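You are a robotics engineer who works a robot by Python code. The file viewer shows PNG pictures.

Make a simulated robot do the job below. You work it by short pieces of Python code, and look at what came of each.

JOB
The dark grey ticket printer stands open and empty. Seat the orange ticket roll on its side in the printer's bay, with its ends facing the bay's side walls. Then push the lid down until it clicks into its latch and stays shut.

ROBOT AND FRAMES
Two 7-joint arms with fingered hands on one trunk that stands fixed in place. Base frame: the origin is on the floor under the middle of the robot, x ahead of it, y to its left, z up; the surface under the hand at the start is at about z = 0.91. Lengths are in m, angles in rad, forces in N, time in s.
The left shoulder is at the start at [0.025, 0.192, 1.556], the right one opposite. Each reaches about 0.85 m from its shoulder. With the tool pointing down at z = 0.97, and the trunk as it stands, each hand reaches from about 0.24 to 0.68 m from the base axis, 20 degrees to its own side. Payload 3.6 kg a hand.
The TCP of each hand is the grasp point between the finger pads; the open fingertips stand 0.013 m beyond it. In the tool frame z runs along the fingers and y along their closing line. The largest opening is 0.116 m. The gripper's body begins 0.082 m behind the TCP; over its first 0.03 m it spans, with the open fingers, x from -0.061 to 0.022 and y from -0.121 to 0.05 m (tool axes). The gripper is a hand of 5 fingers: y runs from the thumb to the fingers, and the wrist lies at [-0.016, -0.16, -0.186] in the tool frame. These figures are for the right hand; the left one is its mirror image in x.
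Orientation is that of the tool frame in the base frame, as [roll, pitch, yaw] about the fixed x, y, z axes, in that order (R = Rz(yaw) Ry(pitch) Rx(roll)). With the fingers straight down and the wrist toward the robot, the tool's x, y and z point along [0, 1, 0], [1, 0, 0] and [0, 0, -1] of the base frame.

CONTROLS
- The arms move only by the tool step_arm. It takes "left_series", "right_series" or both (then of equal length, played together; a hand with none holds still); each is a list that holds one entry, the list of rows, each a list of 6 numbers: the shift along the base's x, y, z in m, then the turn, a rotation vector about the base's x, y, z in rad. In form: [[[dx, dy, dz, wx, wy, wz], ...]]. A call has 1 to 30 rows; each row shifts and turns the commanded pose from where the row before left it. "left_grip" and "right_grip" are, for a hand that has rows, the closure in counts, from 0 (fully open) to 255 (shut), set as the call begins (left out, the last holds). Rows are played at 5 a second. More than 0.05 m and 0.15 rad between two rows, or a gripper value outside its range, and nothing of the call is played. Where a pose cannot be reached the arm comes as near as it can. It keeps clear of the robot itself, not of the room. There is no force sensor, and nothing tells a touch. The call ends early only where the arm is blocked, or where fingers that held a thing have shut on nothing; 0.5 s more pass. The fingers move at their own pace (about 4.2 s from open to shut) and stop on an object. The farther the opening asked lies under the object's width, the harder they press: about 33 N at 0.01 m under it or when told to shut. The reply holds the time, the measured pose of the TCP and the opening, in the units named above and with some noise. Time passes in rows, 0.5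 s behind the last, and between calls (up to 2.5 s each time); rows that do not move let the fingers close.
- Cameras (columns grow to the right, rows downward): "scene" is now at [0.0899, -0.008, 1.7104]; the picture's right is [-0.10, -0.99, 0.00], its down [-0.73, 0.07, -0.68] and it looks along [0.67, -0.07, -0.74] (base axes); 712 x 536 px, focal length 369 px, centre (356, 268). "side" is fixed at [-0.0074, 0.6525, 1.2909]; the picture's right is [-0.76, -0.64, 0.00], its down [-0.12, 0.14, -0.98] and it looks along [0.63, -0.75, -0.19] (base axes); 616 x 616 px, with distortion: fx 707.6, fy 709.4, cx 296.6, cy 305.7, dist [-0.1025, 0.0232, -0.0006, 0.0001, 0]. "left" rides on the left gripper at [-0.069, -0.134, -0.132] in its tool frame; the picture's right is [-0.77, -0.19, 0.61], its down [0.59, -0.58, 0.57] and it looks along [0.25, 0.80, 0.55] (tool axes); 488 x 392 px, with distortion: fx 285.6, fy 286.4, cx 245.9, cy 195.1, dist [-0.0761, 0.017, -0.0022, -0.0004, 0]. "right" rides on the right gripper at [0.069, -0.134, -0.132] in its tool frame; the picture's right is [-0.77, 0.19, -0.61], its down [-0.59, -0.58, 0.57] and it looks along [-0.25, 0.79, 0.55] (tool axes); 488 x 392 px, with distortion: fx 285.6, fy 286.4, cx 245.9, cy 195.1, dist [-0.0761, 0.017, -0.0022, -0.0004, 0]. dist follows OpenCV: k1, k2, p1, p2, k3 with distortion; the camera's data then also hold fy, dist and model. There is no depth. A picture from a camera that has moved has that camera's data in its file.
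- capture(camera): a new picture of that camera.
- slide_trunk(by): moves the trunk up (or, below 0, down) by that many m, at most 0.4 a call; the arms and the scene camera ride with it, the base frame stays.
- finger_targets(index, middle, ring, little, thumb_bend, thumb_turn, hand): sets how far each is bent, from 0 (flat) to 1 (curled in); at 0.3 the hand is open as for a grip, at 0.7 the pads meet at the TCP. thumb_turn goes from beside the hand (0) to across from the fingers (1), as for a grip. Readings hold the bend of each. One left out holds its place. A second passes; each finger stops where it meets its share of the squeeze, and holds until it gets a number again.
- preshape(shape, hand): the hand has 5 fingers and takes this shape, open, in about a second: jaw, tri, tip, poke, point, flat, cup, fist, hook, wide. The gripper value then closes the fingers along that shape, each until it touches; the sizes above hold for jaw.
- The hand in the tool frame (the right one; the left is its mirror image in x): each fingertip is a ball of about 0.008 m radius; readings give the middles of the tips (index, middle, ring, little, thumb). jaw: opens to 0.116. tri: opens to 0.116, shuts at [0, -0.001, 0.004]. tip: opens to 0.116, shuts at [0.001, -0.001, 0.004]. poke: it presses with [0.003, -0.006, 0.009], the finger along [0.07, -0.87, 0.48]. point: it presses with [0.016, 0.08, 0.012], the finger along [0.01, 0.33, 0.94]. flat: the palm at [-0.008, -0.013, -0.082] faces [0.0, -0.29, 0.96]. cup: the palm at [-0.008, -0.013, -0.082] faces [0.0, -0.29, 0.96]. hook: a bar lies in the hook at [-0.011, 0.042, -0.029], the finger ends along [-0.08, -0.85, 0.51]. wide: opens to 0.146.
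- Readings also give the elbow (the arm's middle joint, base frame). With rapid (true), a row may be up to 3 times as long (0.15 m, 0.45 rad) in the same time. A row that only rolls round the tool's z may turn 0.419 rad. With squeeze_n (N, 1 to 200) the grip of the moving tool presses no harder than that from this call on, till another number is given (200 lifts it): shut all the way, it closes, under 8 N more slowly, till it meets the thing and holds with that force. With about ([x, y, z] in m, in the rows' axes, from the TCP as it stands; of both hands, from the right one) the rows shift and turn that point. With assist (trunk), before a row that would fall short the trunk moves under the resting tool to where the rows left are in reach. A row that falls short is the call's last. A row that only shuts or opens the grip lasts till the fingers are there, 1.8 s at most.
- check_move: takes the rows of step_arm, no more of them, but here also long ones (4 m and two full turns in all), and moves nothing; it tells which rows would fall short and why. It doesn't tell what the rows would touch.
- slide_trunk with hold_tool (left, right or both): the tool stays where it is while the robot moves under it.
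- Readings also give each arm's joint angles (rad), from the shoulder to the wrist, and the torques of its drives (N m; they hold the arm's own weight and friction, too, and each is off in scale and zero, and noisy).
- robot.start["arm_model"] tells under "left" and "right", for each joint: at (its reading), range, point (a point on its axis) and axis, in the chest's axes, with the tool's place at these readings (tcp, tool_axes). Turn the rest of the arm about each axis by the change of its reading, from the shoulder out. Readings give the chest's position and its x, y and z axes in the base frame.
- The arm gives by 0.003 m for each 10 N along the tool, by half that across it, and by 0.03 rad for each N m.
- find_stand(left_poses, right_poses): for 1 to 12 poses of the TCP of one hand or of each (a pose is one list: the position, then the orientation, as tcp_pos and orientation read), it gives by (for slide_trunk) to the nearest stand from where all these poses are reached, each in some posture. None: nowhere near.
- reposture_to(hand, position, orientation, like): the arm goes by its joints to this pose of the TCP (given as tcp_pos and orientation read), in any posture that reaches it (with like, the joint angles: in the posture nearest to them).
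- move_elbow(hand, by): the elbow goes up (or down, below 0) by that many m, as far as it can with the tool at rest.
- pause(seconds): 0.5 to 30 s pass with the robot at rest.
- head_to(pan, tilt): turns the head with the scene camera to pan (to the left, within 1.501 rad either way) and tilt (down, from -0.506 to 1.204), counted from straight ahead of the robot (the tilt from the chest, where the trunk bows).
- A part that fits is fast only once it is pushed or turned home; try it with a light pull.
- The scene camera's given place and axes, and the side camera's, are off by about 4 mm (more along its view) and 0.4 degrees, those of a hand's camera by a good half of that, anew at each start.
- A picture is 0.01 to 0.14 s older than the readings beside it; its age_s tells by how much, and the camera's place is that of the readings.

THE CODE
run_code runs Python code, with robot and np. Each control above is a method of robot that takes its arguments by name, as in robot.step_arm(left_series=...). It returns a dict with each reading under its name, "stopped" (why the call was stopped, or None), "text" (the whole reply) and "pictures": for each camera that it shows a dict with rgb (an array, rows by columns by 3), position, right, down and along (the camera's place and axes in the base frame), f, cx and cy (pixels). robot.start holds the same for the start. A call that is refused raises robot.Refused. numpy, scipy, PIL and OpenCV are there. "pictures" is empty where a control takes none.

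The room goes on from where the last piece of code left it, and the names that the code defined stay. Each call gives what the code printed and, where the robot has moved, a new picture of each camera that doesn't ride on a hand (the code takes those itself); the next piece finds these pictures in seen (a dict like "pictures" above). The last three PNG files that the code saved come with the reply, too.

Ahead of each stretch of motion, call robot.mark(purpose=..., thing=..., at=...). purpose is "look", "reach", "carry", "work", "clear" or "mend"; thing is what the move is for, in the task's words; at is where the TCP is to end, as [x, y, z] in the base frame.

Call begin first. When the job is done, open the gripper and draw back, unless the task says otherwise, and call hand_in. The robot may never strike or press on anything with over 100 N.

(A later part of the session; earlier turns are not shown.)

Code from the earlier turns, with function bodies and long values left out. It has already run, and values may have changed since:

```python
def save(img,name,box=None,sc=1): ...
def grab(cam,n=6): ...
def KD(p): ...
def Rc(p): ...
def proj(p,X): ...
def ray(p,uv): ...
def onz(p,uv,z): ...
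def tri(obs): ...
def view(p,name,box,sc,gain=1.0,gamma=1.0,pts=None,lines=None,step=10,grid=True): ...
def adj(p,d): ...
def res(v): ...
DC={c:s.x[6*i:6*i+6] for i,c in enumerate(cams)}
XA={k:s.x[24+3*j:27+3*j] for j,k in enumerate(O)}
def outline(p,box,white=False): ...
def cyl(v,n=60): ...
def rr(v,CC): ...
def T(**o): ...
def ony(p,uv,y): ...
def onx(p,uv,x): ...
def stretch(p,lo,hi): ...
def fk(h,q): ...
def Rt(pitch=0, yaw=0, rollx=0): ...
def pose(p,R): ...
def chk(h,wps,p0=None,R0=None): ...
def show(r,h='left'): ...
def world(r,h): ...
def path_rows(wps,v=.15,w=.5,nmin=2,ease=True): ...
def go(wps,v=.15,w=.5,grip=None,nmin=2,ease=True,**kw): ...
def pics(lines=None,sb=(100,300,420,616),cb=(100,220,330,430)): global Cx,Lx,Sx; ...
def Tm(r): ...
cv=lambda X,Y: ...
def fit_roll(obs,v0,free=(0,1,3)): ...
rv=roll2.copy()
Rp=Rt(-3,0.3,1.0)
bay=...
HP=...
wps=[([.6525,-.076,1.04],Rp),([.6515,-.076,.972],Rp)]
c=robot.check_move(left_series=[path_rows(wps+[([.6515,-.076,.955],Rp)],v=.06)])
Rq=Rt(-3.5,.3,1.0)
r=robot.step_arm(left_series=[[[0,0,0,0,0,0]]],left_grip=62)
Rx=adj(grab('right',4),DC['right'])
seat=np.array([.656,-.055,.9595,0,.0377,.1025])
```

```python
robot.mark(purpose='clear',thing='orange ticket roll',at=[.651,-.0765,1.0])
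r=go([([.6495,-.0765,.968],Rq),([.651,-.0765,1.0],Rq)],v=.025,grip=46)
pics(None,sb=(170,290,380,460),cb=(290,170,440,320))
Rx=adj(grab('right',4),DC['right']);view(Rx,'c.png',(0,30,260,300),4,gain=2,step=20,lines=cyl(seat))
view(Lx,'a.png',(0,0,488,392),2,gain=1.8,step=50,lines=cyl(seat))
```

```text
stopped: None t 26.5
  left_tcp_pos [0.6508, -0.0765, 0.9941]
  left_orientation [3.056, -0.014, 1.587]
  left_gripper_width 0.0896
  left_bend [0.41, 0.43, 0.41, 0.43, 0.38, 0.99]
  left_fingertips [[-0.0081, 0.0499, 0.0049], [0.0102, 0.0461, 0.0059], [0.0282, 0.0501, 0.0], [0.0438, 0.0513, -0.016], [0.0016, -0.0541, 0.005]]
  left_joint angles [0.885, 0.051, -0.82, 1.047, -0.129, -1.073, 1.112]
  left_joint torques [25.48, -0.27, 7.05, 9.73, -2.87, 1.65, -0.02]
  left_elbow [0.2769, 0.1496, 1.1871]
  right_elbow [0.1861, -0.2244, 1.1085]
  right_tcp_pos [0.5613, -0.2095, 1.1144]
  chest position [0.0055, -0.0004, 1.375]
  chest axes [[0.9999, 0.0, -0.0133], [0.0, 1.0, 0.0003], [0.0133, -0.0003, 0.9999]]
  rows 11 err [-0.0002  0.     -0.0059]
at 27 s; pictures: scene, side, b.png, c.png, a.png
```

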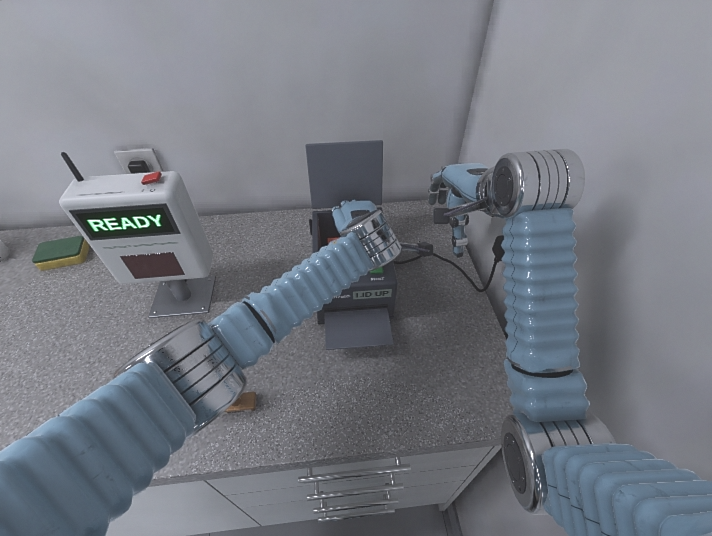

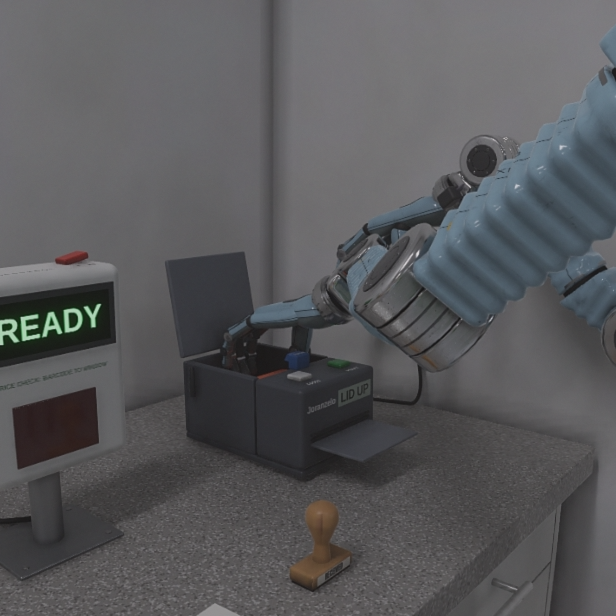

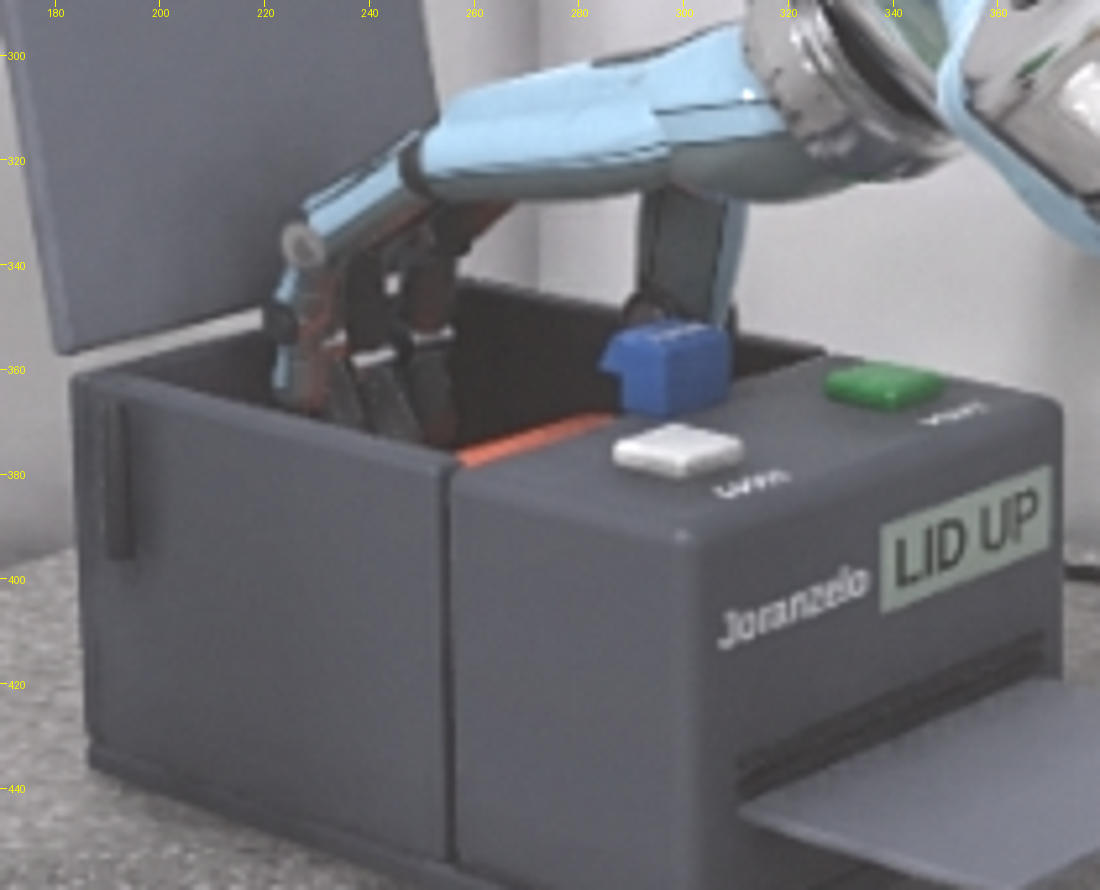

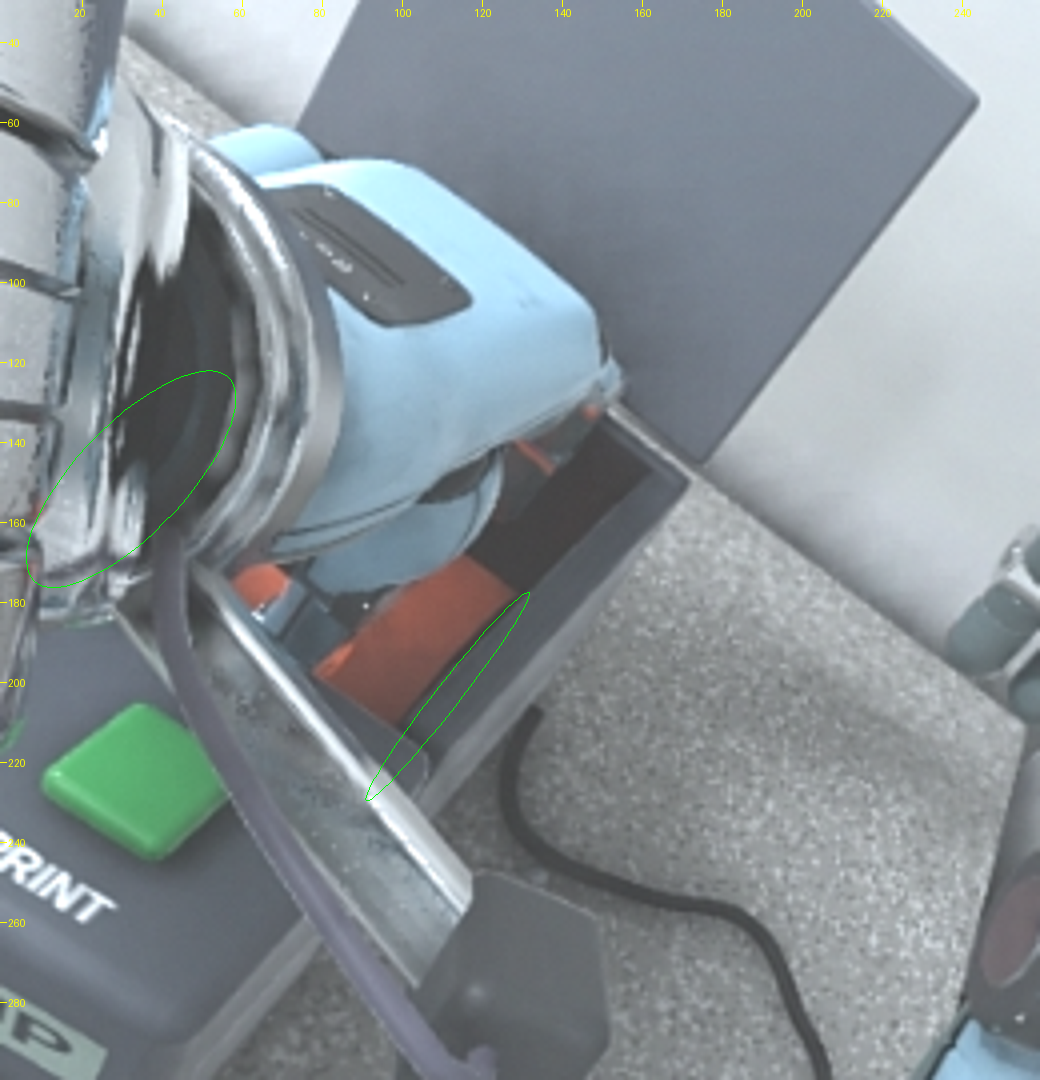

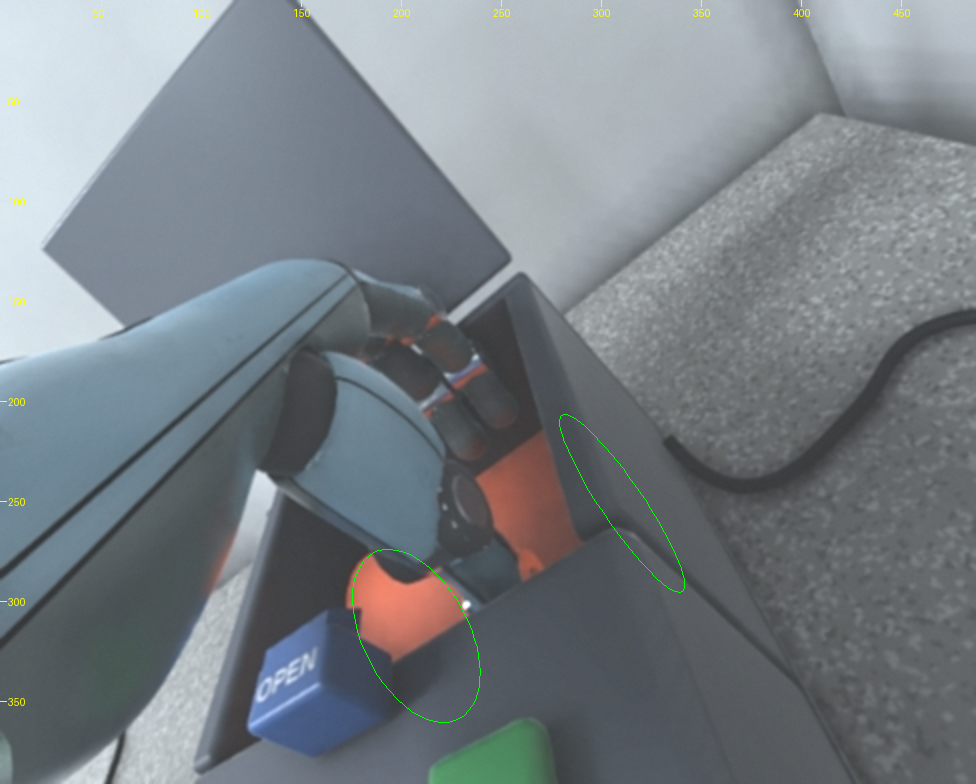

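```python
robot.mark(purpose='mend',thing='ticket printer',at=[.650,-.0765,.991])
r=go([([.650,-.0765,.991],Rq)],v=.02,nmin=3)
r=robot.step_arm(left_series=[[[0,0,0,0,0,0]]],left_grip=92); show(r)
pics(None,sb=(170,290,430,490),cb=(290,170,440,360))
view(Lx,'a.png',(0,0,488,392),2,gain=1.8,step=50,lines=cyl(seat)+bay)
view(Sx,'b.png',(160,240,430,490),4,gain=2.2,pts=np.array(list(XA.values())))
```

```text
stopped: None t 27.9
  left_tcp_pos [0.6495, -0.0764, 0.9916]
  left_orientation [3.045, -0.014, 1.585]
  left_gripper_width 0.0903
  left_bend [0.41, 0.42, 0.41, 0.43, 0.38, 0.99]
  left_fingertips [[-0.0081, 0.0499, 0.0049], [0.0104, 0.049, 0.0061], [0.0282, 0.0501, 0.0], [0.0438, 0.0513, -0.016], [0.0008, -0.0528, 0.0046]]
  left_joint angles [0.878, 0.045, -0.824, 1.042, -0.147, -1.063, 1.122]
  left_joint torques [20.55, 1.03, 5.77, 6.68, -1.76, 1.45, 0.04]
  left_elbow [0.2751, 0.1493, 1.1843]
  right_elbow [0.1861, -0.2244, 1.1085]
  right_tcp_pos [0.5601, -0.209, 1.1153]
  chest position [0.0031, 0.0015, 1.3762]
  chest axes [[0.9999, 0.0002, -0.0115], [-0.0002, 1.0, 0.0], [0.0115, 0.0, 0.9999]]
  rows 4 err [-0.0005  0.0001  0.0006]
stopped: None t 29.6
  left_tcp_pos [0.6496, -0.0772, 0.9915]
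  left_orientation [3.076, -0.013, 1.577]
  left_gripper_width 0.0734
  left_bend [0.44, 0.45, 0.44, 0.44, 0.45, 0.99]
  left_fingertips [[-0.0094, 0.0449, 0.005], [0.0096, 0.0435, 0.0054], [0.0277, 0.0459, -0.0008], [0.044, 0.0489, -0.0179], [0.0, -0.0461, 0.0046]]
  left_joint angles [0.892, 0.045, -0.813, 1.03, -0.101, -1.068, 1.087]
  left_joint torques [18.29, 1.1, 4.91, 5.52, -1.81, 0.88, 0.01]
  left_elbow [0.2805, 0.1455, 1.1897]
  right_elbow [0.1861, -0.2244, 1.1085]
  right_tcp_pos [0.5598, -0.209, 1.115]
  chest position [0.0036, -0.0005, 1.3755]
  chest axes [[0.9999, -0.0002, -0.0121], [0.0002, 1.0, 0.0002], [0.0121, -0.0002, 0.9999]]
at 30 s; pictures: scene, side, c.png, a.png, b.png
```

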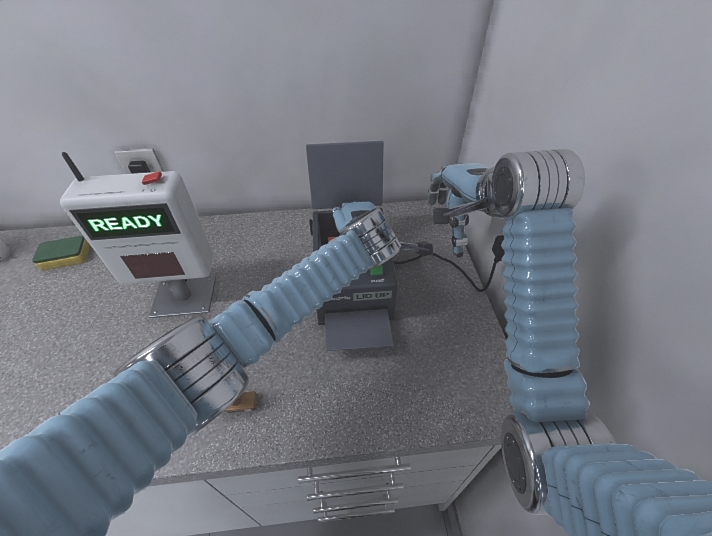

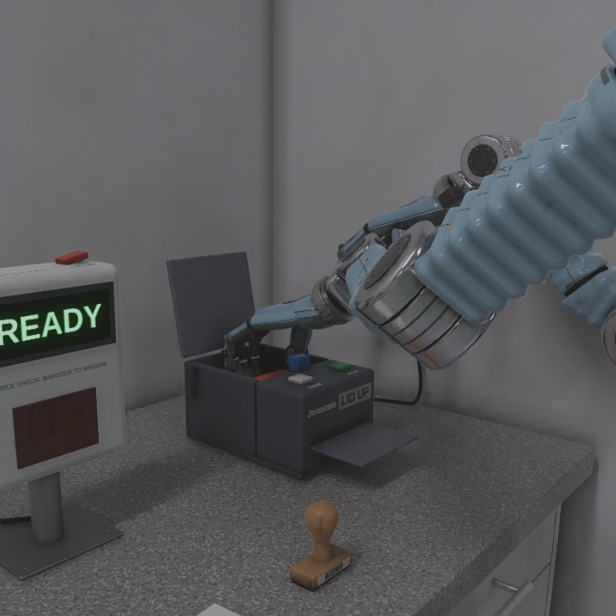

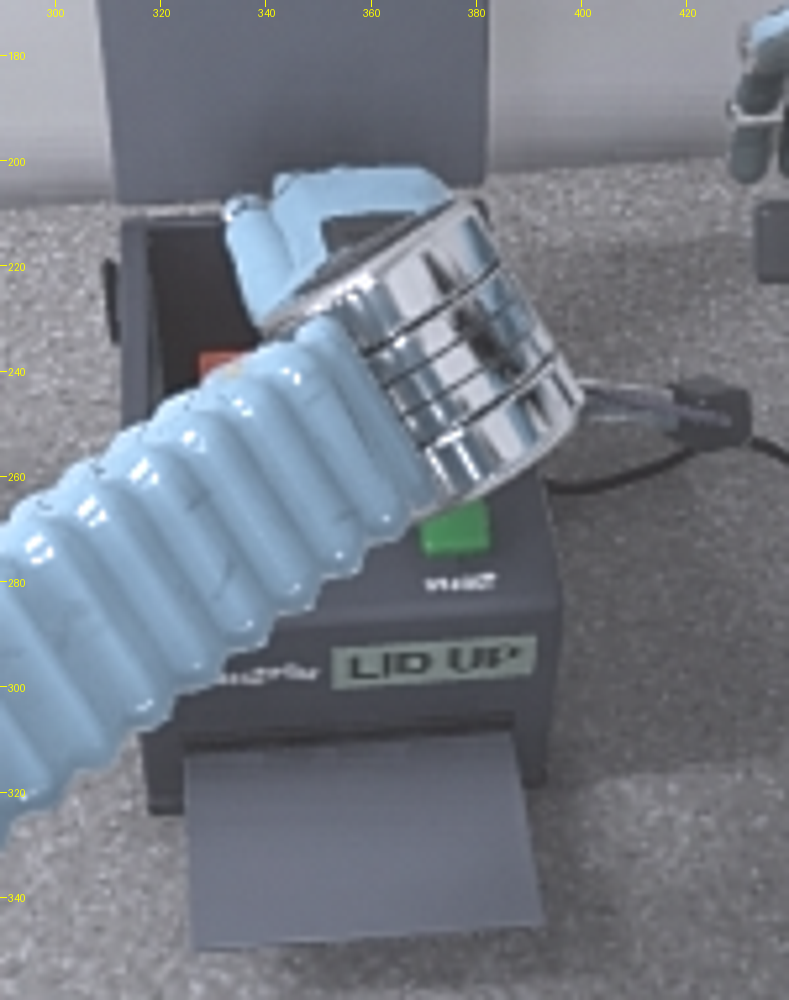

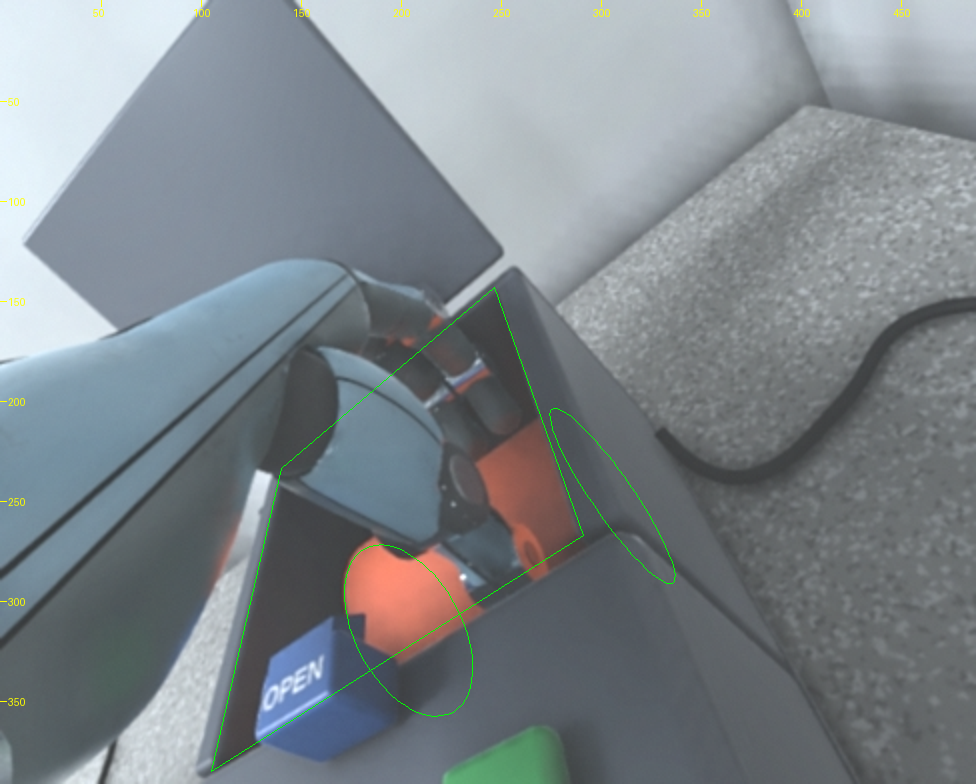

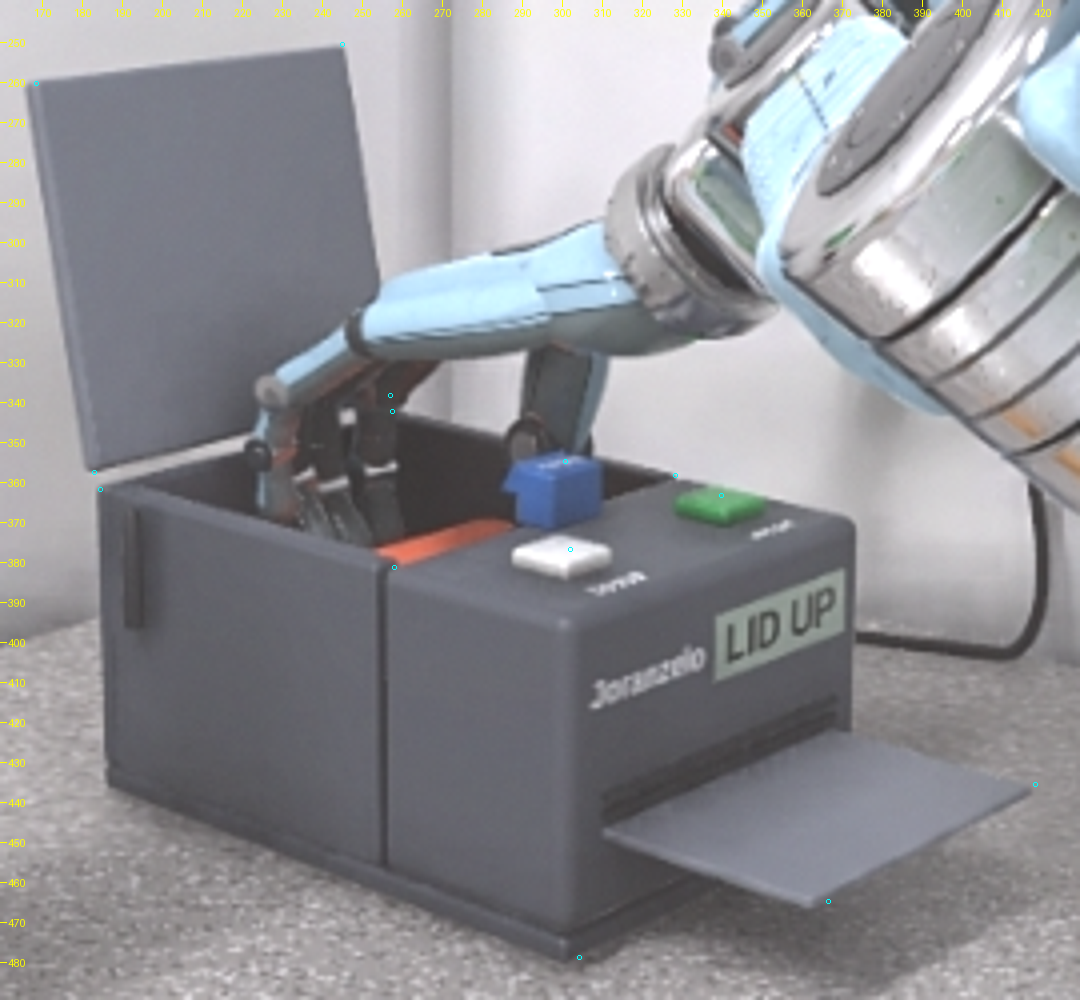

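```python
Rl=Rt(-8,-15)
wps=[([.651,-.0765,1.03],Rq),([.654,-.075,1.075],Rq),([.664,-.05,1.14],Rt(-6,-7)),([.675,-.028,1.19],Rt(-8,-13))]
c=robot.check_move(left_series=[path_rows(wps,v=.09)]);print(c['text'])
if 'every row is in reach' in c['text']:
    robot.mark(purpose='clear',thing='orange ticket roll',at=[.675,-.028,1.19])
    r=go(wps,v=.09)
    pics(None,sb=(150,150,430,490),cb=(290,110,440,360))
    view(Lx,'a.png',(0,0,488,392),2,gain=1.8,step=50,lines=cyl(seat))
    Rx=adj(grab('right',4),DC['right']);view(Rx,'c.png',(0,0,260,300),4,gain=2,step=20,lines=cyl(seat))
    view(Cx,'b.png',(290,130,420,360),5,gain=1.6,step=20,lines=cyl(seat))
```

```text
every row is in reach
left fingertips at the last pose, as now bent (base frame): [[0.717, -0.046, 1.191], [0.72, -0.028, 1.191], [0.726, -0.01, 1.196], [0.73, 0.005, 1.214], [0.631, -0.017, 1.179]]
stopped: None t 33.1
  left_tcp_pos [0.675, -0.0274, 1.1901]
  left_orientation [3.005, 0.003, 1.348]
  left_gripper_width 0.0731
  left_bend [0.44, 0.45, 0.44, 0.44, 0.45, 0.99]
  left_fingertips [[-0.0094, 0.0449, 0.005], [0.0105, 0.0449, 0.0039], [0.0277, 0.0459, -0.0008], [0.044, 0.0489, -0.0179], [0.0003, -0.0455, 0.0048]]
  left_joint angles [1.03, 0.349, -0.614, 1.457, 0.335, -1.23, 0.674]
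  left_joint torques [18.61, 3.15, 6.4, 4.55, -0.9, 1.06, -0.03]
  left_elbow [0.3188, 0.2302, 1.2468]
  right_elbow [0.1861, -0.2244, 1.1085]
  right_tcp_pos [0.5603, -0.2087, 1.1147]
  chest position [0.0044, 0.0008, 1.377]
  chest axes [[0.9999, 0.0, -0.0127], [0.0, 1.0, -0.0001], [0.0127, 0.0001, 0.9999]]
  rows 16 err [0.     0.0006 0.0001]
at 33 s; pictures: scene, side, a.png, c.png, b.png
```

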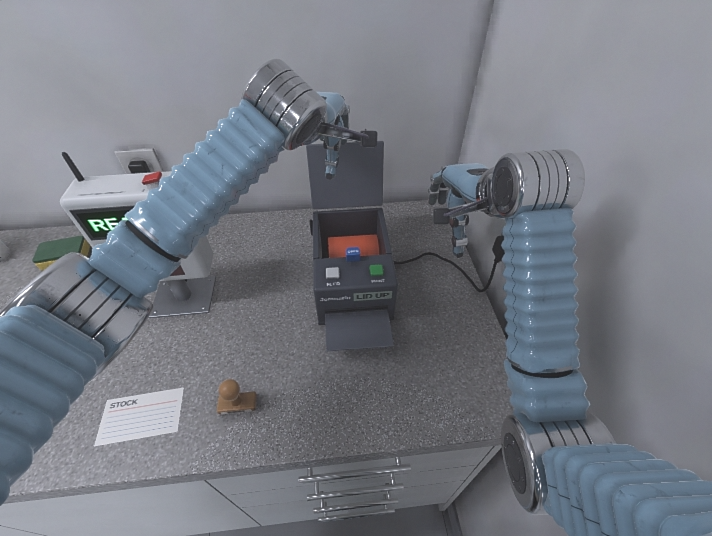

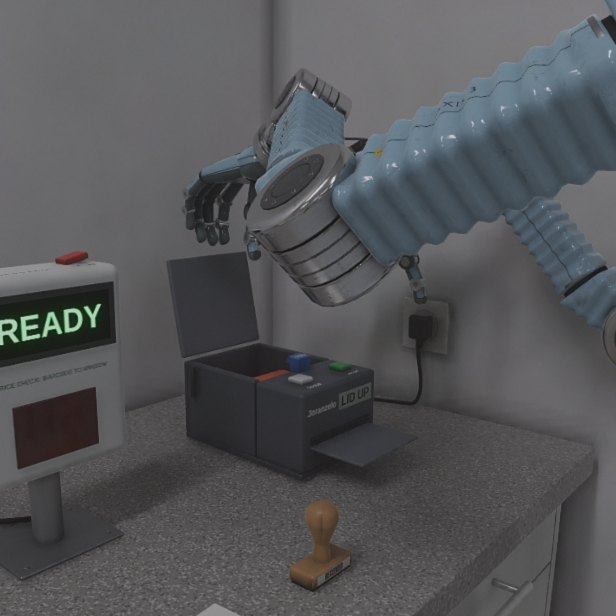

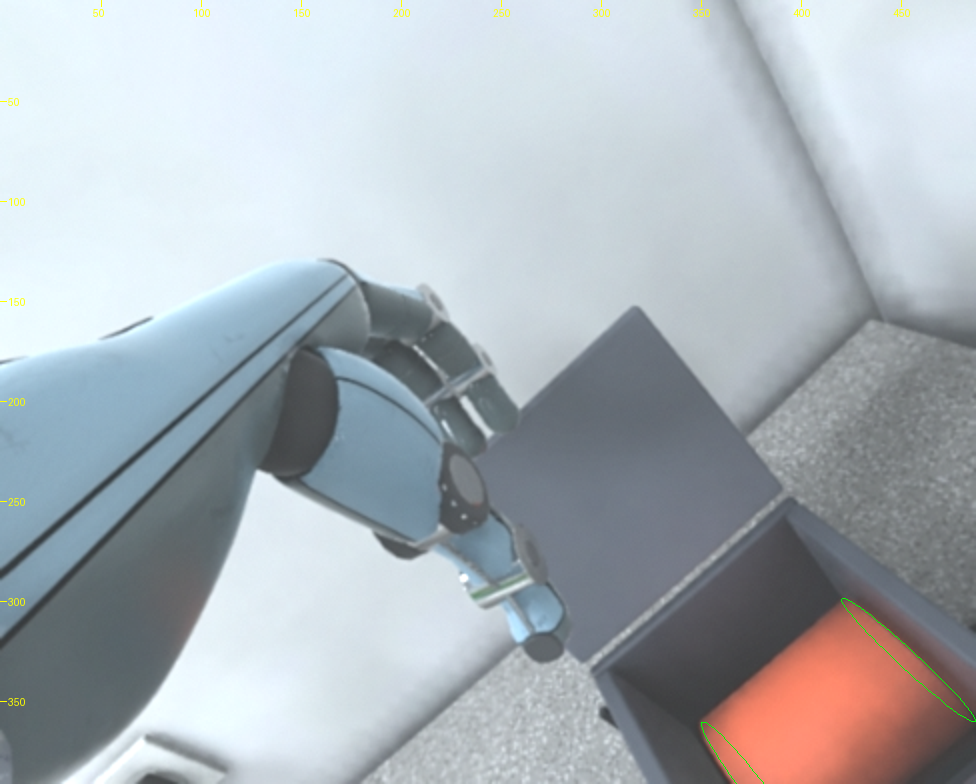

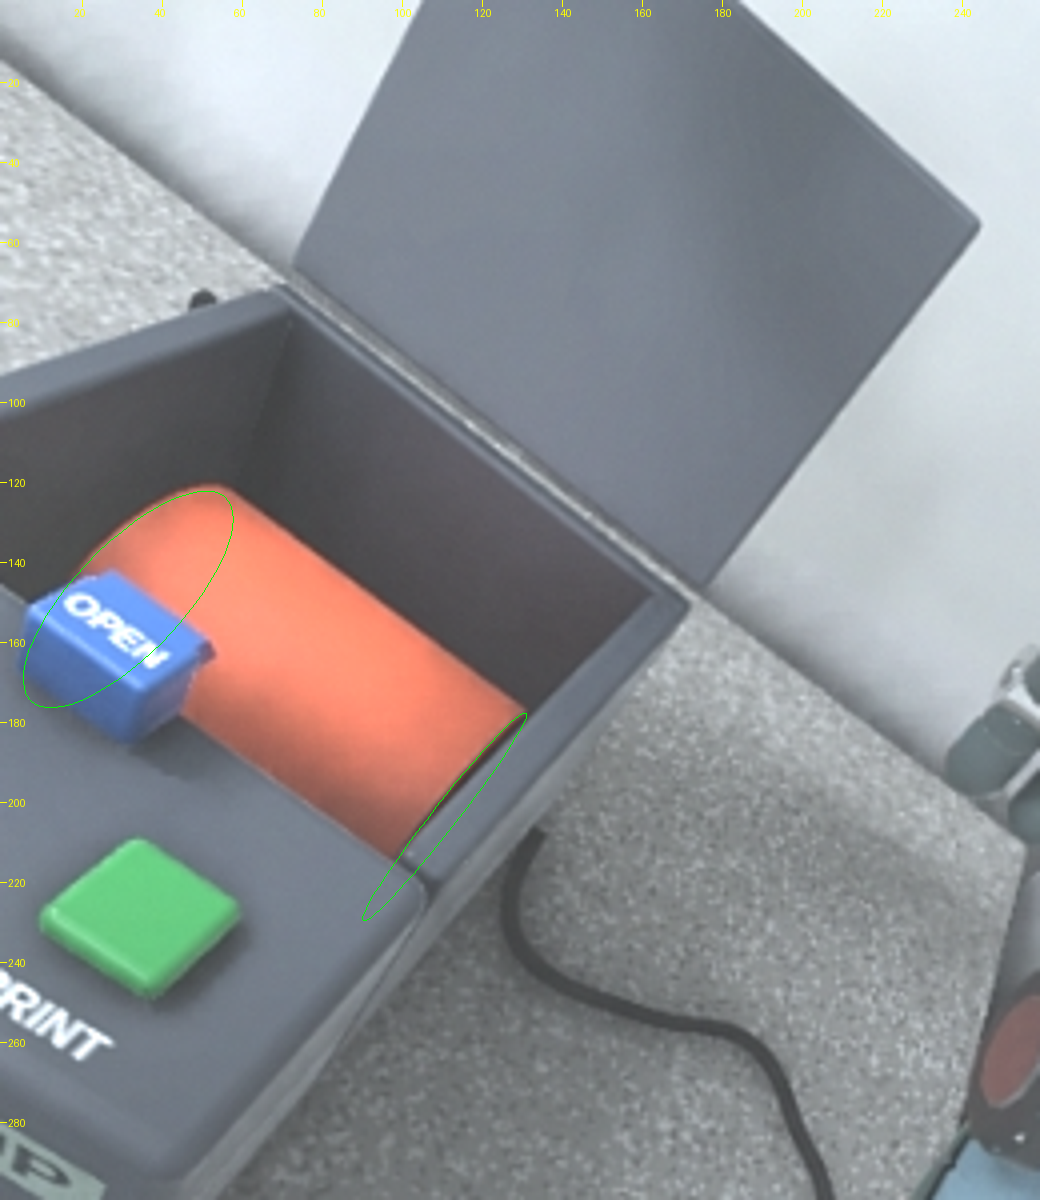

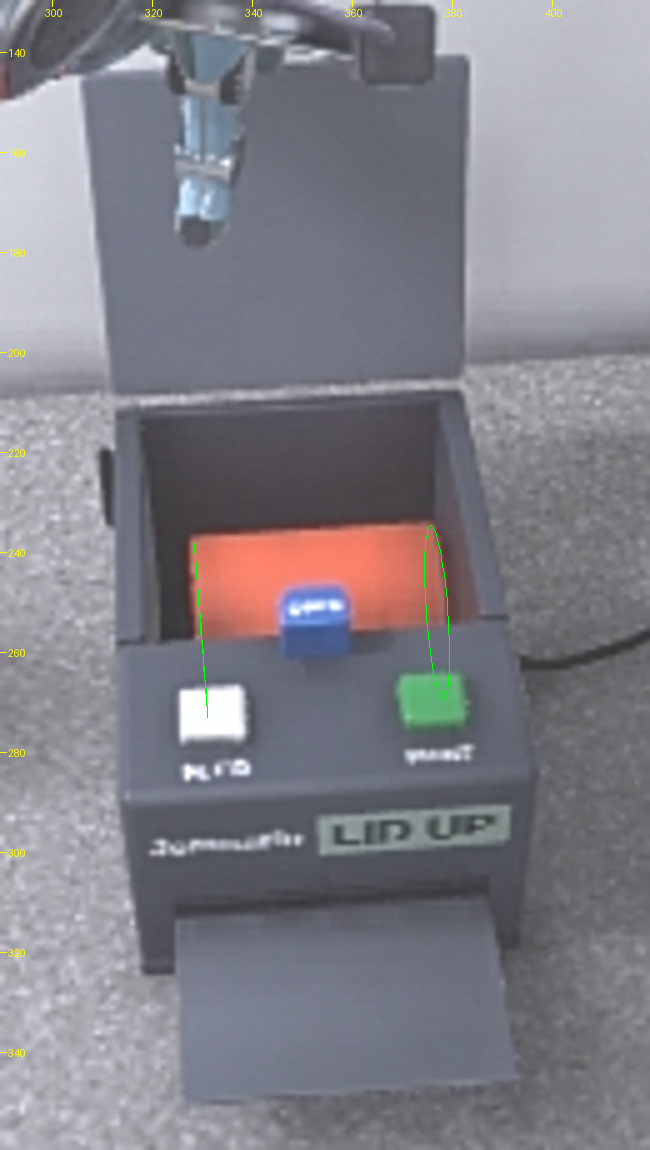

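```python
Ft=np.array([0,.066,.005])
def atF(F,R): return (np.array(F)-R.apply(Ft),R)
H=np.array([.7305,-.035,1.028])
def arc(th,rho=.114,off=.011):
    t=np.radians(th); F=H+rho*np.array([-np.cos(t),0,np.sin(t)])+off*np.array([np.sin(t),0,np.cos(t)])
    return atF(F,Rt(np.interp(th,[0,15,100],[8,8,-8]),-15))
w1=[atF([.781,-.035,1.186],Rl),atF([.777,-.035,1.142],Rl)]
w2=[arc(t) for t in (95,85,75,65,55,45,35,25,15)]
c=robot.check_move(left_series=[path_rows(w1+w2+[arc(0)],v=.08)]);print(c['text'])
if 'every row is in reach' in c['text']:
    robot.mark(purpose='reach',thing='printer lid',at=[float(x) for x in w1[-1][0]])
    r=go(w1,v=.045,grip=0)
    pics(None,sb=(150,150,430,490),cb=(270,60,440,360))
```

```text
every row is in reach
left fingertips at the last pose, as now bent (base frame): [[0.594, -0.038, 1.042], [0.599, -0.019, 1.043], [0.605, -0.002, 1.047], [0.615, 0.012, 1.063], [0.51, -0.006, 1.054]]
stopped: None t 36.3
  left_tcp_pos [0.7124, -0.0173, 1.1382]
  left_orientation [2.999, 0.0, 1.311]
  left_gripper_width 0.1161
  left_bend [0.3, 0.3, 0.3, 0.31, 0.3, 0.98]
  left_fingertips [[-0.0083, 0.066, 0.0049], [0.0093, 0.0668, 0.0049], [0.0277, 0.0656, 0.0001], [0.0449, 0.0659, -0.0183], [-0.0002, -0.0674, 0.0042]]
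  left_joint angles [1.012, 0.316, -0.62, 1.223, 0.351, -0.984, 0.572]
  left_joint torques [19.05, 2.87, 5.73, 5.43, -0.74, 1.27, -0.01]
  left_elbow [0.3178, 0.2217, 1.2374]
  right_elbow [0.1861, -0.2244, 1.1085]
  right_tcp_pos [0.5603, -0.2088, 1.1147]
  chest position [0.0044, 0.0006, 1.3769]
  chest axes [[0.9999, 0.0, -0.0126], [0.0, 1.0, 0.0001], [0.0126, -0.0001, 0.9999]]
  rows 14 err [-0.0008  0.0006  0.0004]
at 36 s; pictures: scene, side, a.png, b.png, c.png
```

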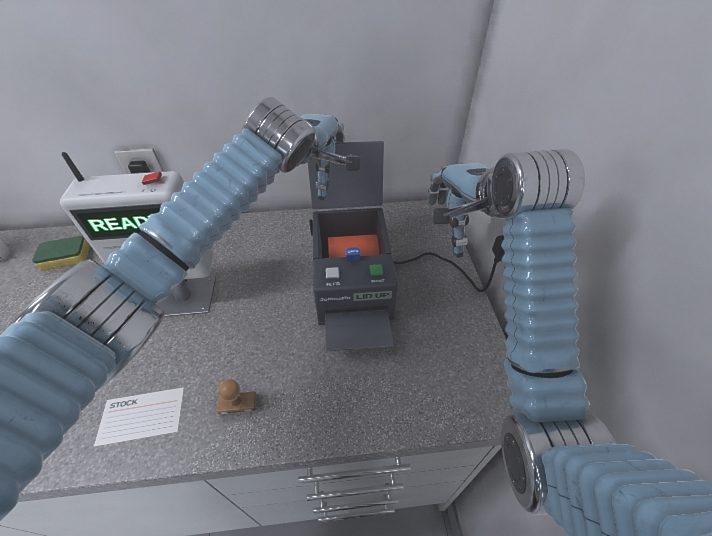

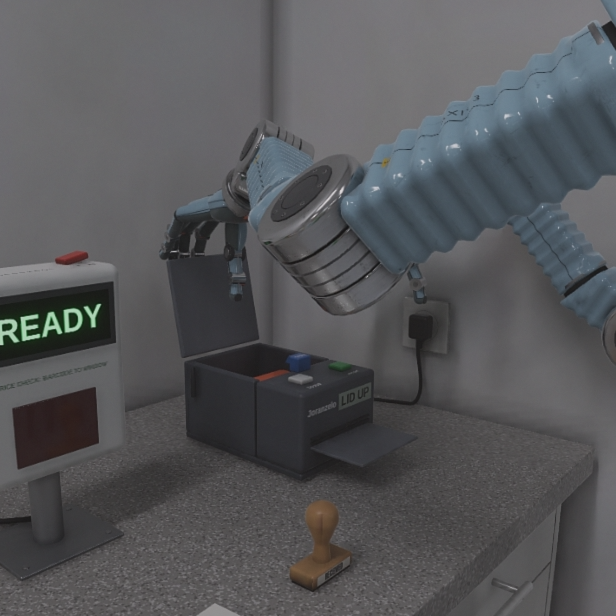

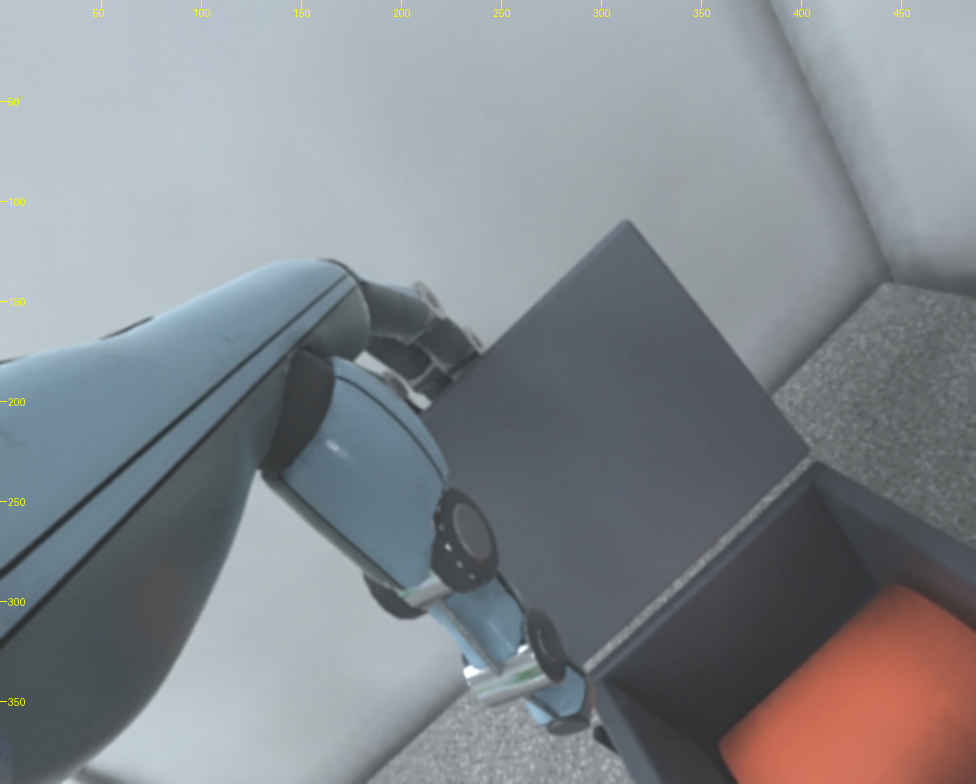

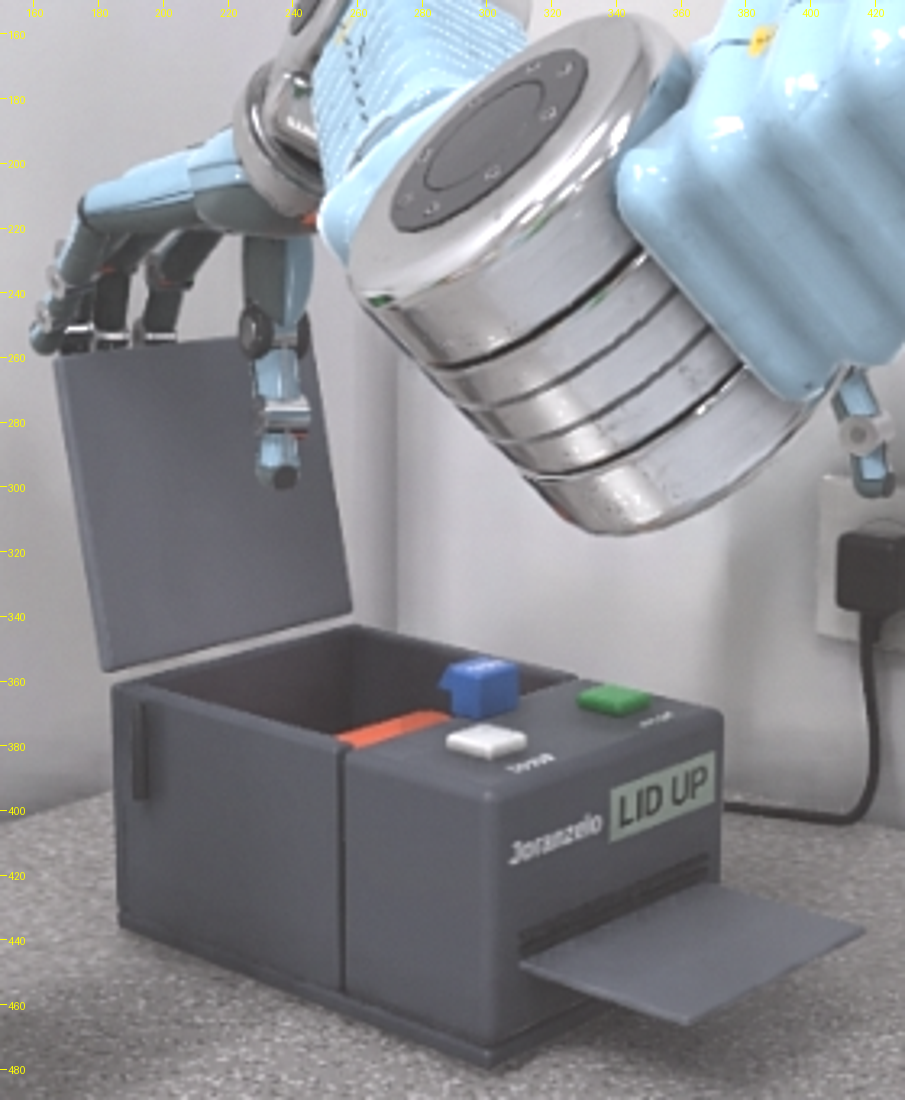

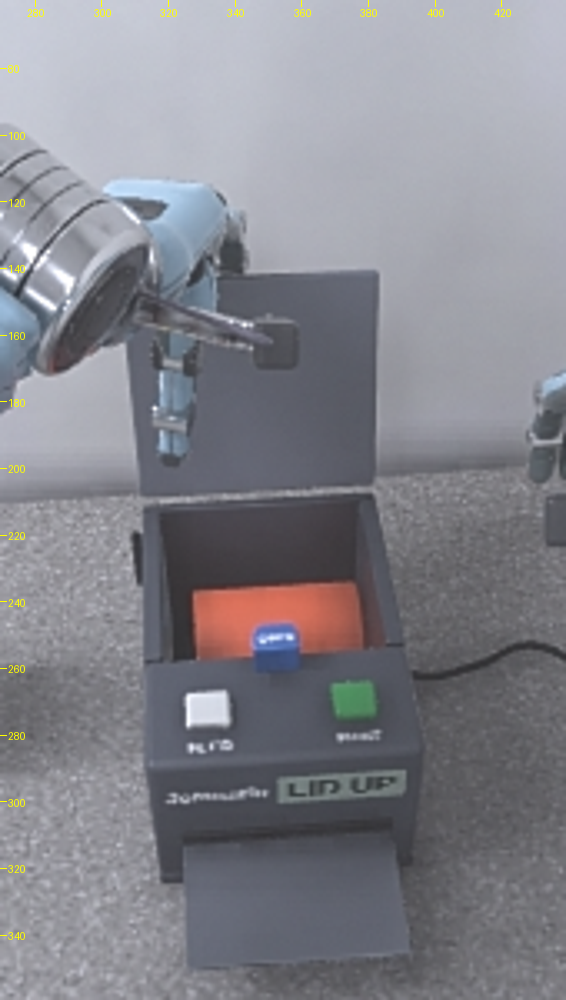

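```python
robot.mark(purpose='work',thing='printer lid',at=[float(x) for x in arc(0)[0]])
r=go([arc(t) for t in (95,87,78)],v=.06)
pics(None,sb=(150,150,430,490),cb=(270,60,440,360))
```

```text
stopped: None t 38.2
  left_tcp_pos [0.6546, -0.016, 1.1408]
  left_orientation [3.076, -0.001, 1.311]
  left_gripper_width 0.116
  left_bend [0.3, 0.3, 0.3, 0.31, 0.3, 0.98]
  left_fingertips [[-0.0089, 0.0652, 0.0053], [0.0093, 0.0668, 0.0049], [0.0277, 0.0656, 0.0001], [0.0449, 0.0659, -0.0183], [-0.0002, -0.0674, 0.0042]]
  left_joint angles [0.946, 0.377, -0.635, 1.497, 0.374, -1.216, 0.641]
  left_joint torques [18.44, 2.97, 6.59, 5.18, -0.82, 1.05, -0.05]
  left_elbow [0.3038, 0.2454, 1.2244]
  right_elbow [0.1861, -0.2244, 1.1085]
  right_tcp_pos [0.5603, -0.2088, 1.1148]
  chest position [0.0044, 0.0007, 1.377]
  chest axes [[0.9999, 0.0, -0.0126], [0.0, 1.0, 0.0], [0.0126, 0.0, 0.9999]]
  rows 7 err [ 0.001   0.0019 -0.0015]
at 38 s; pictures: scene, side, a.png, b.png, c.png
```

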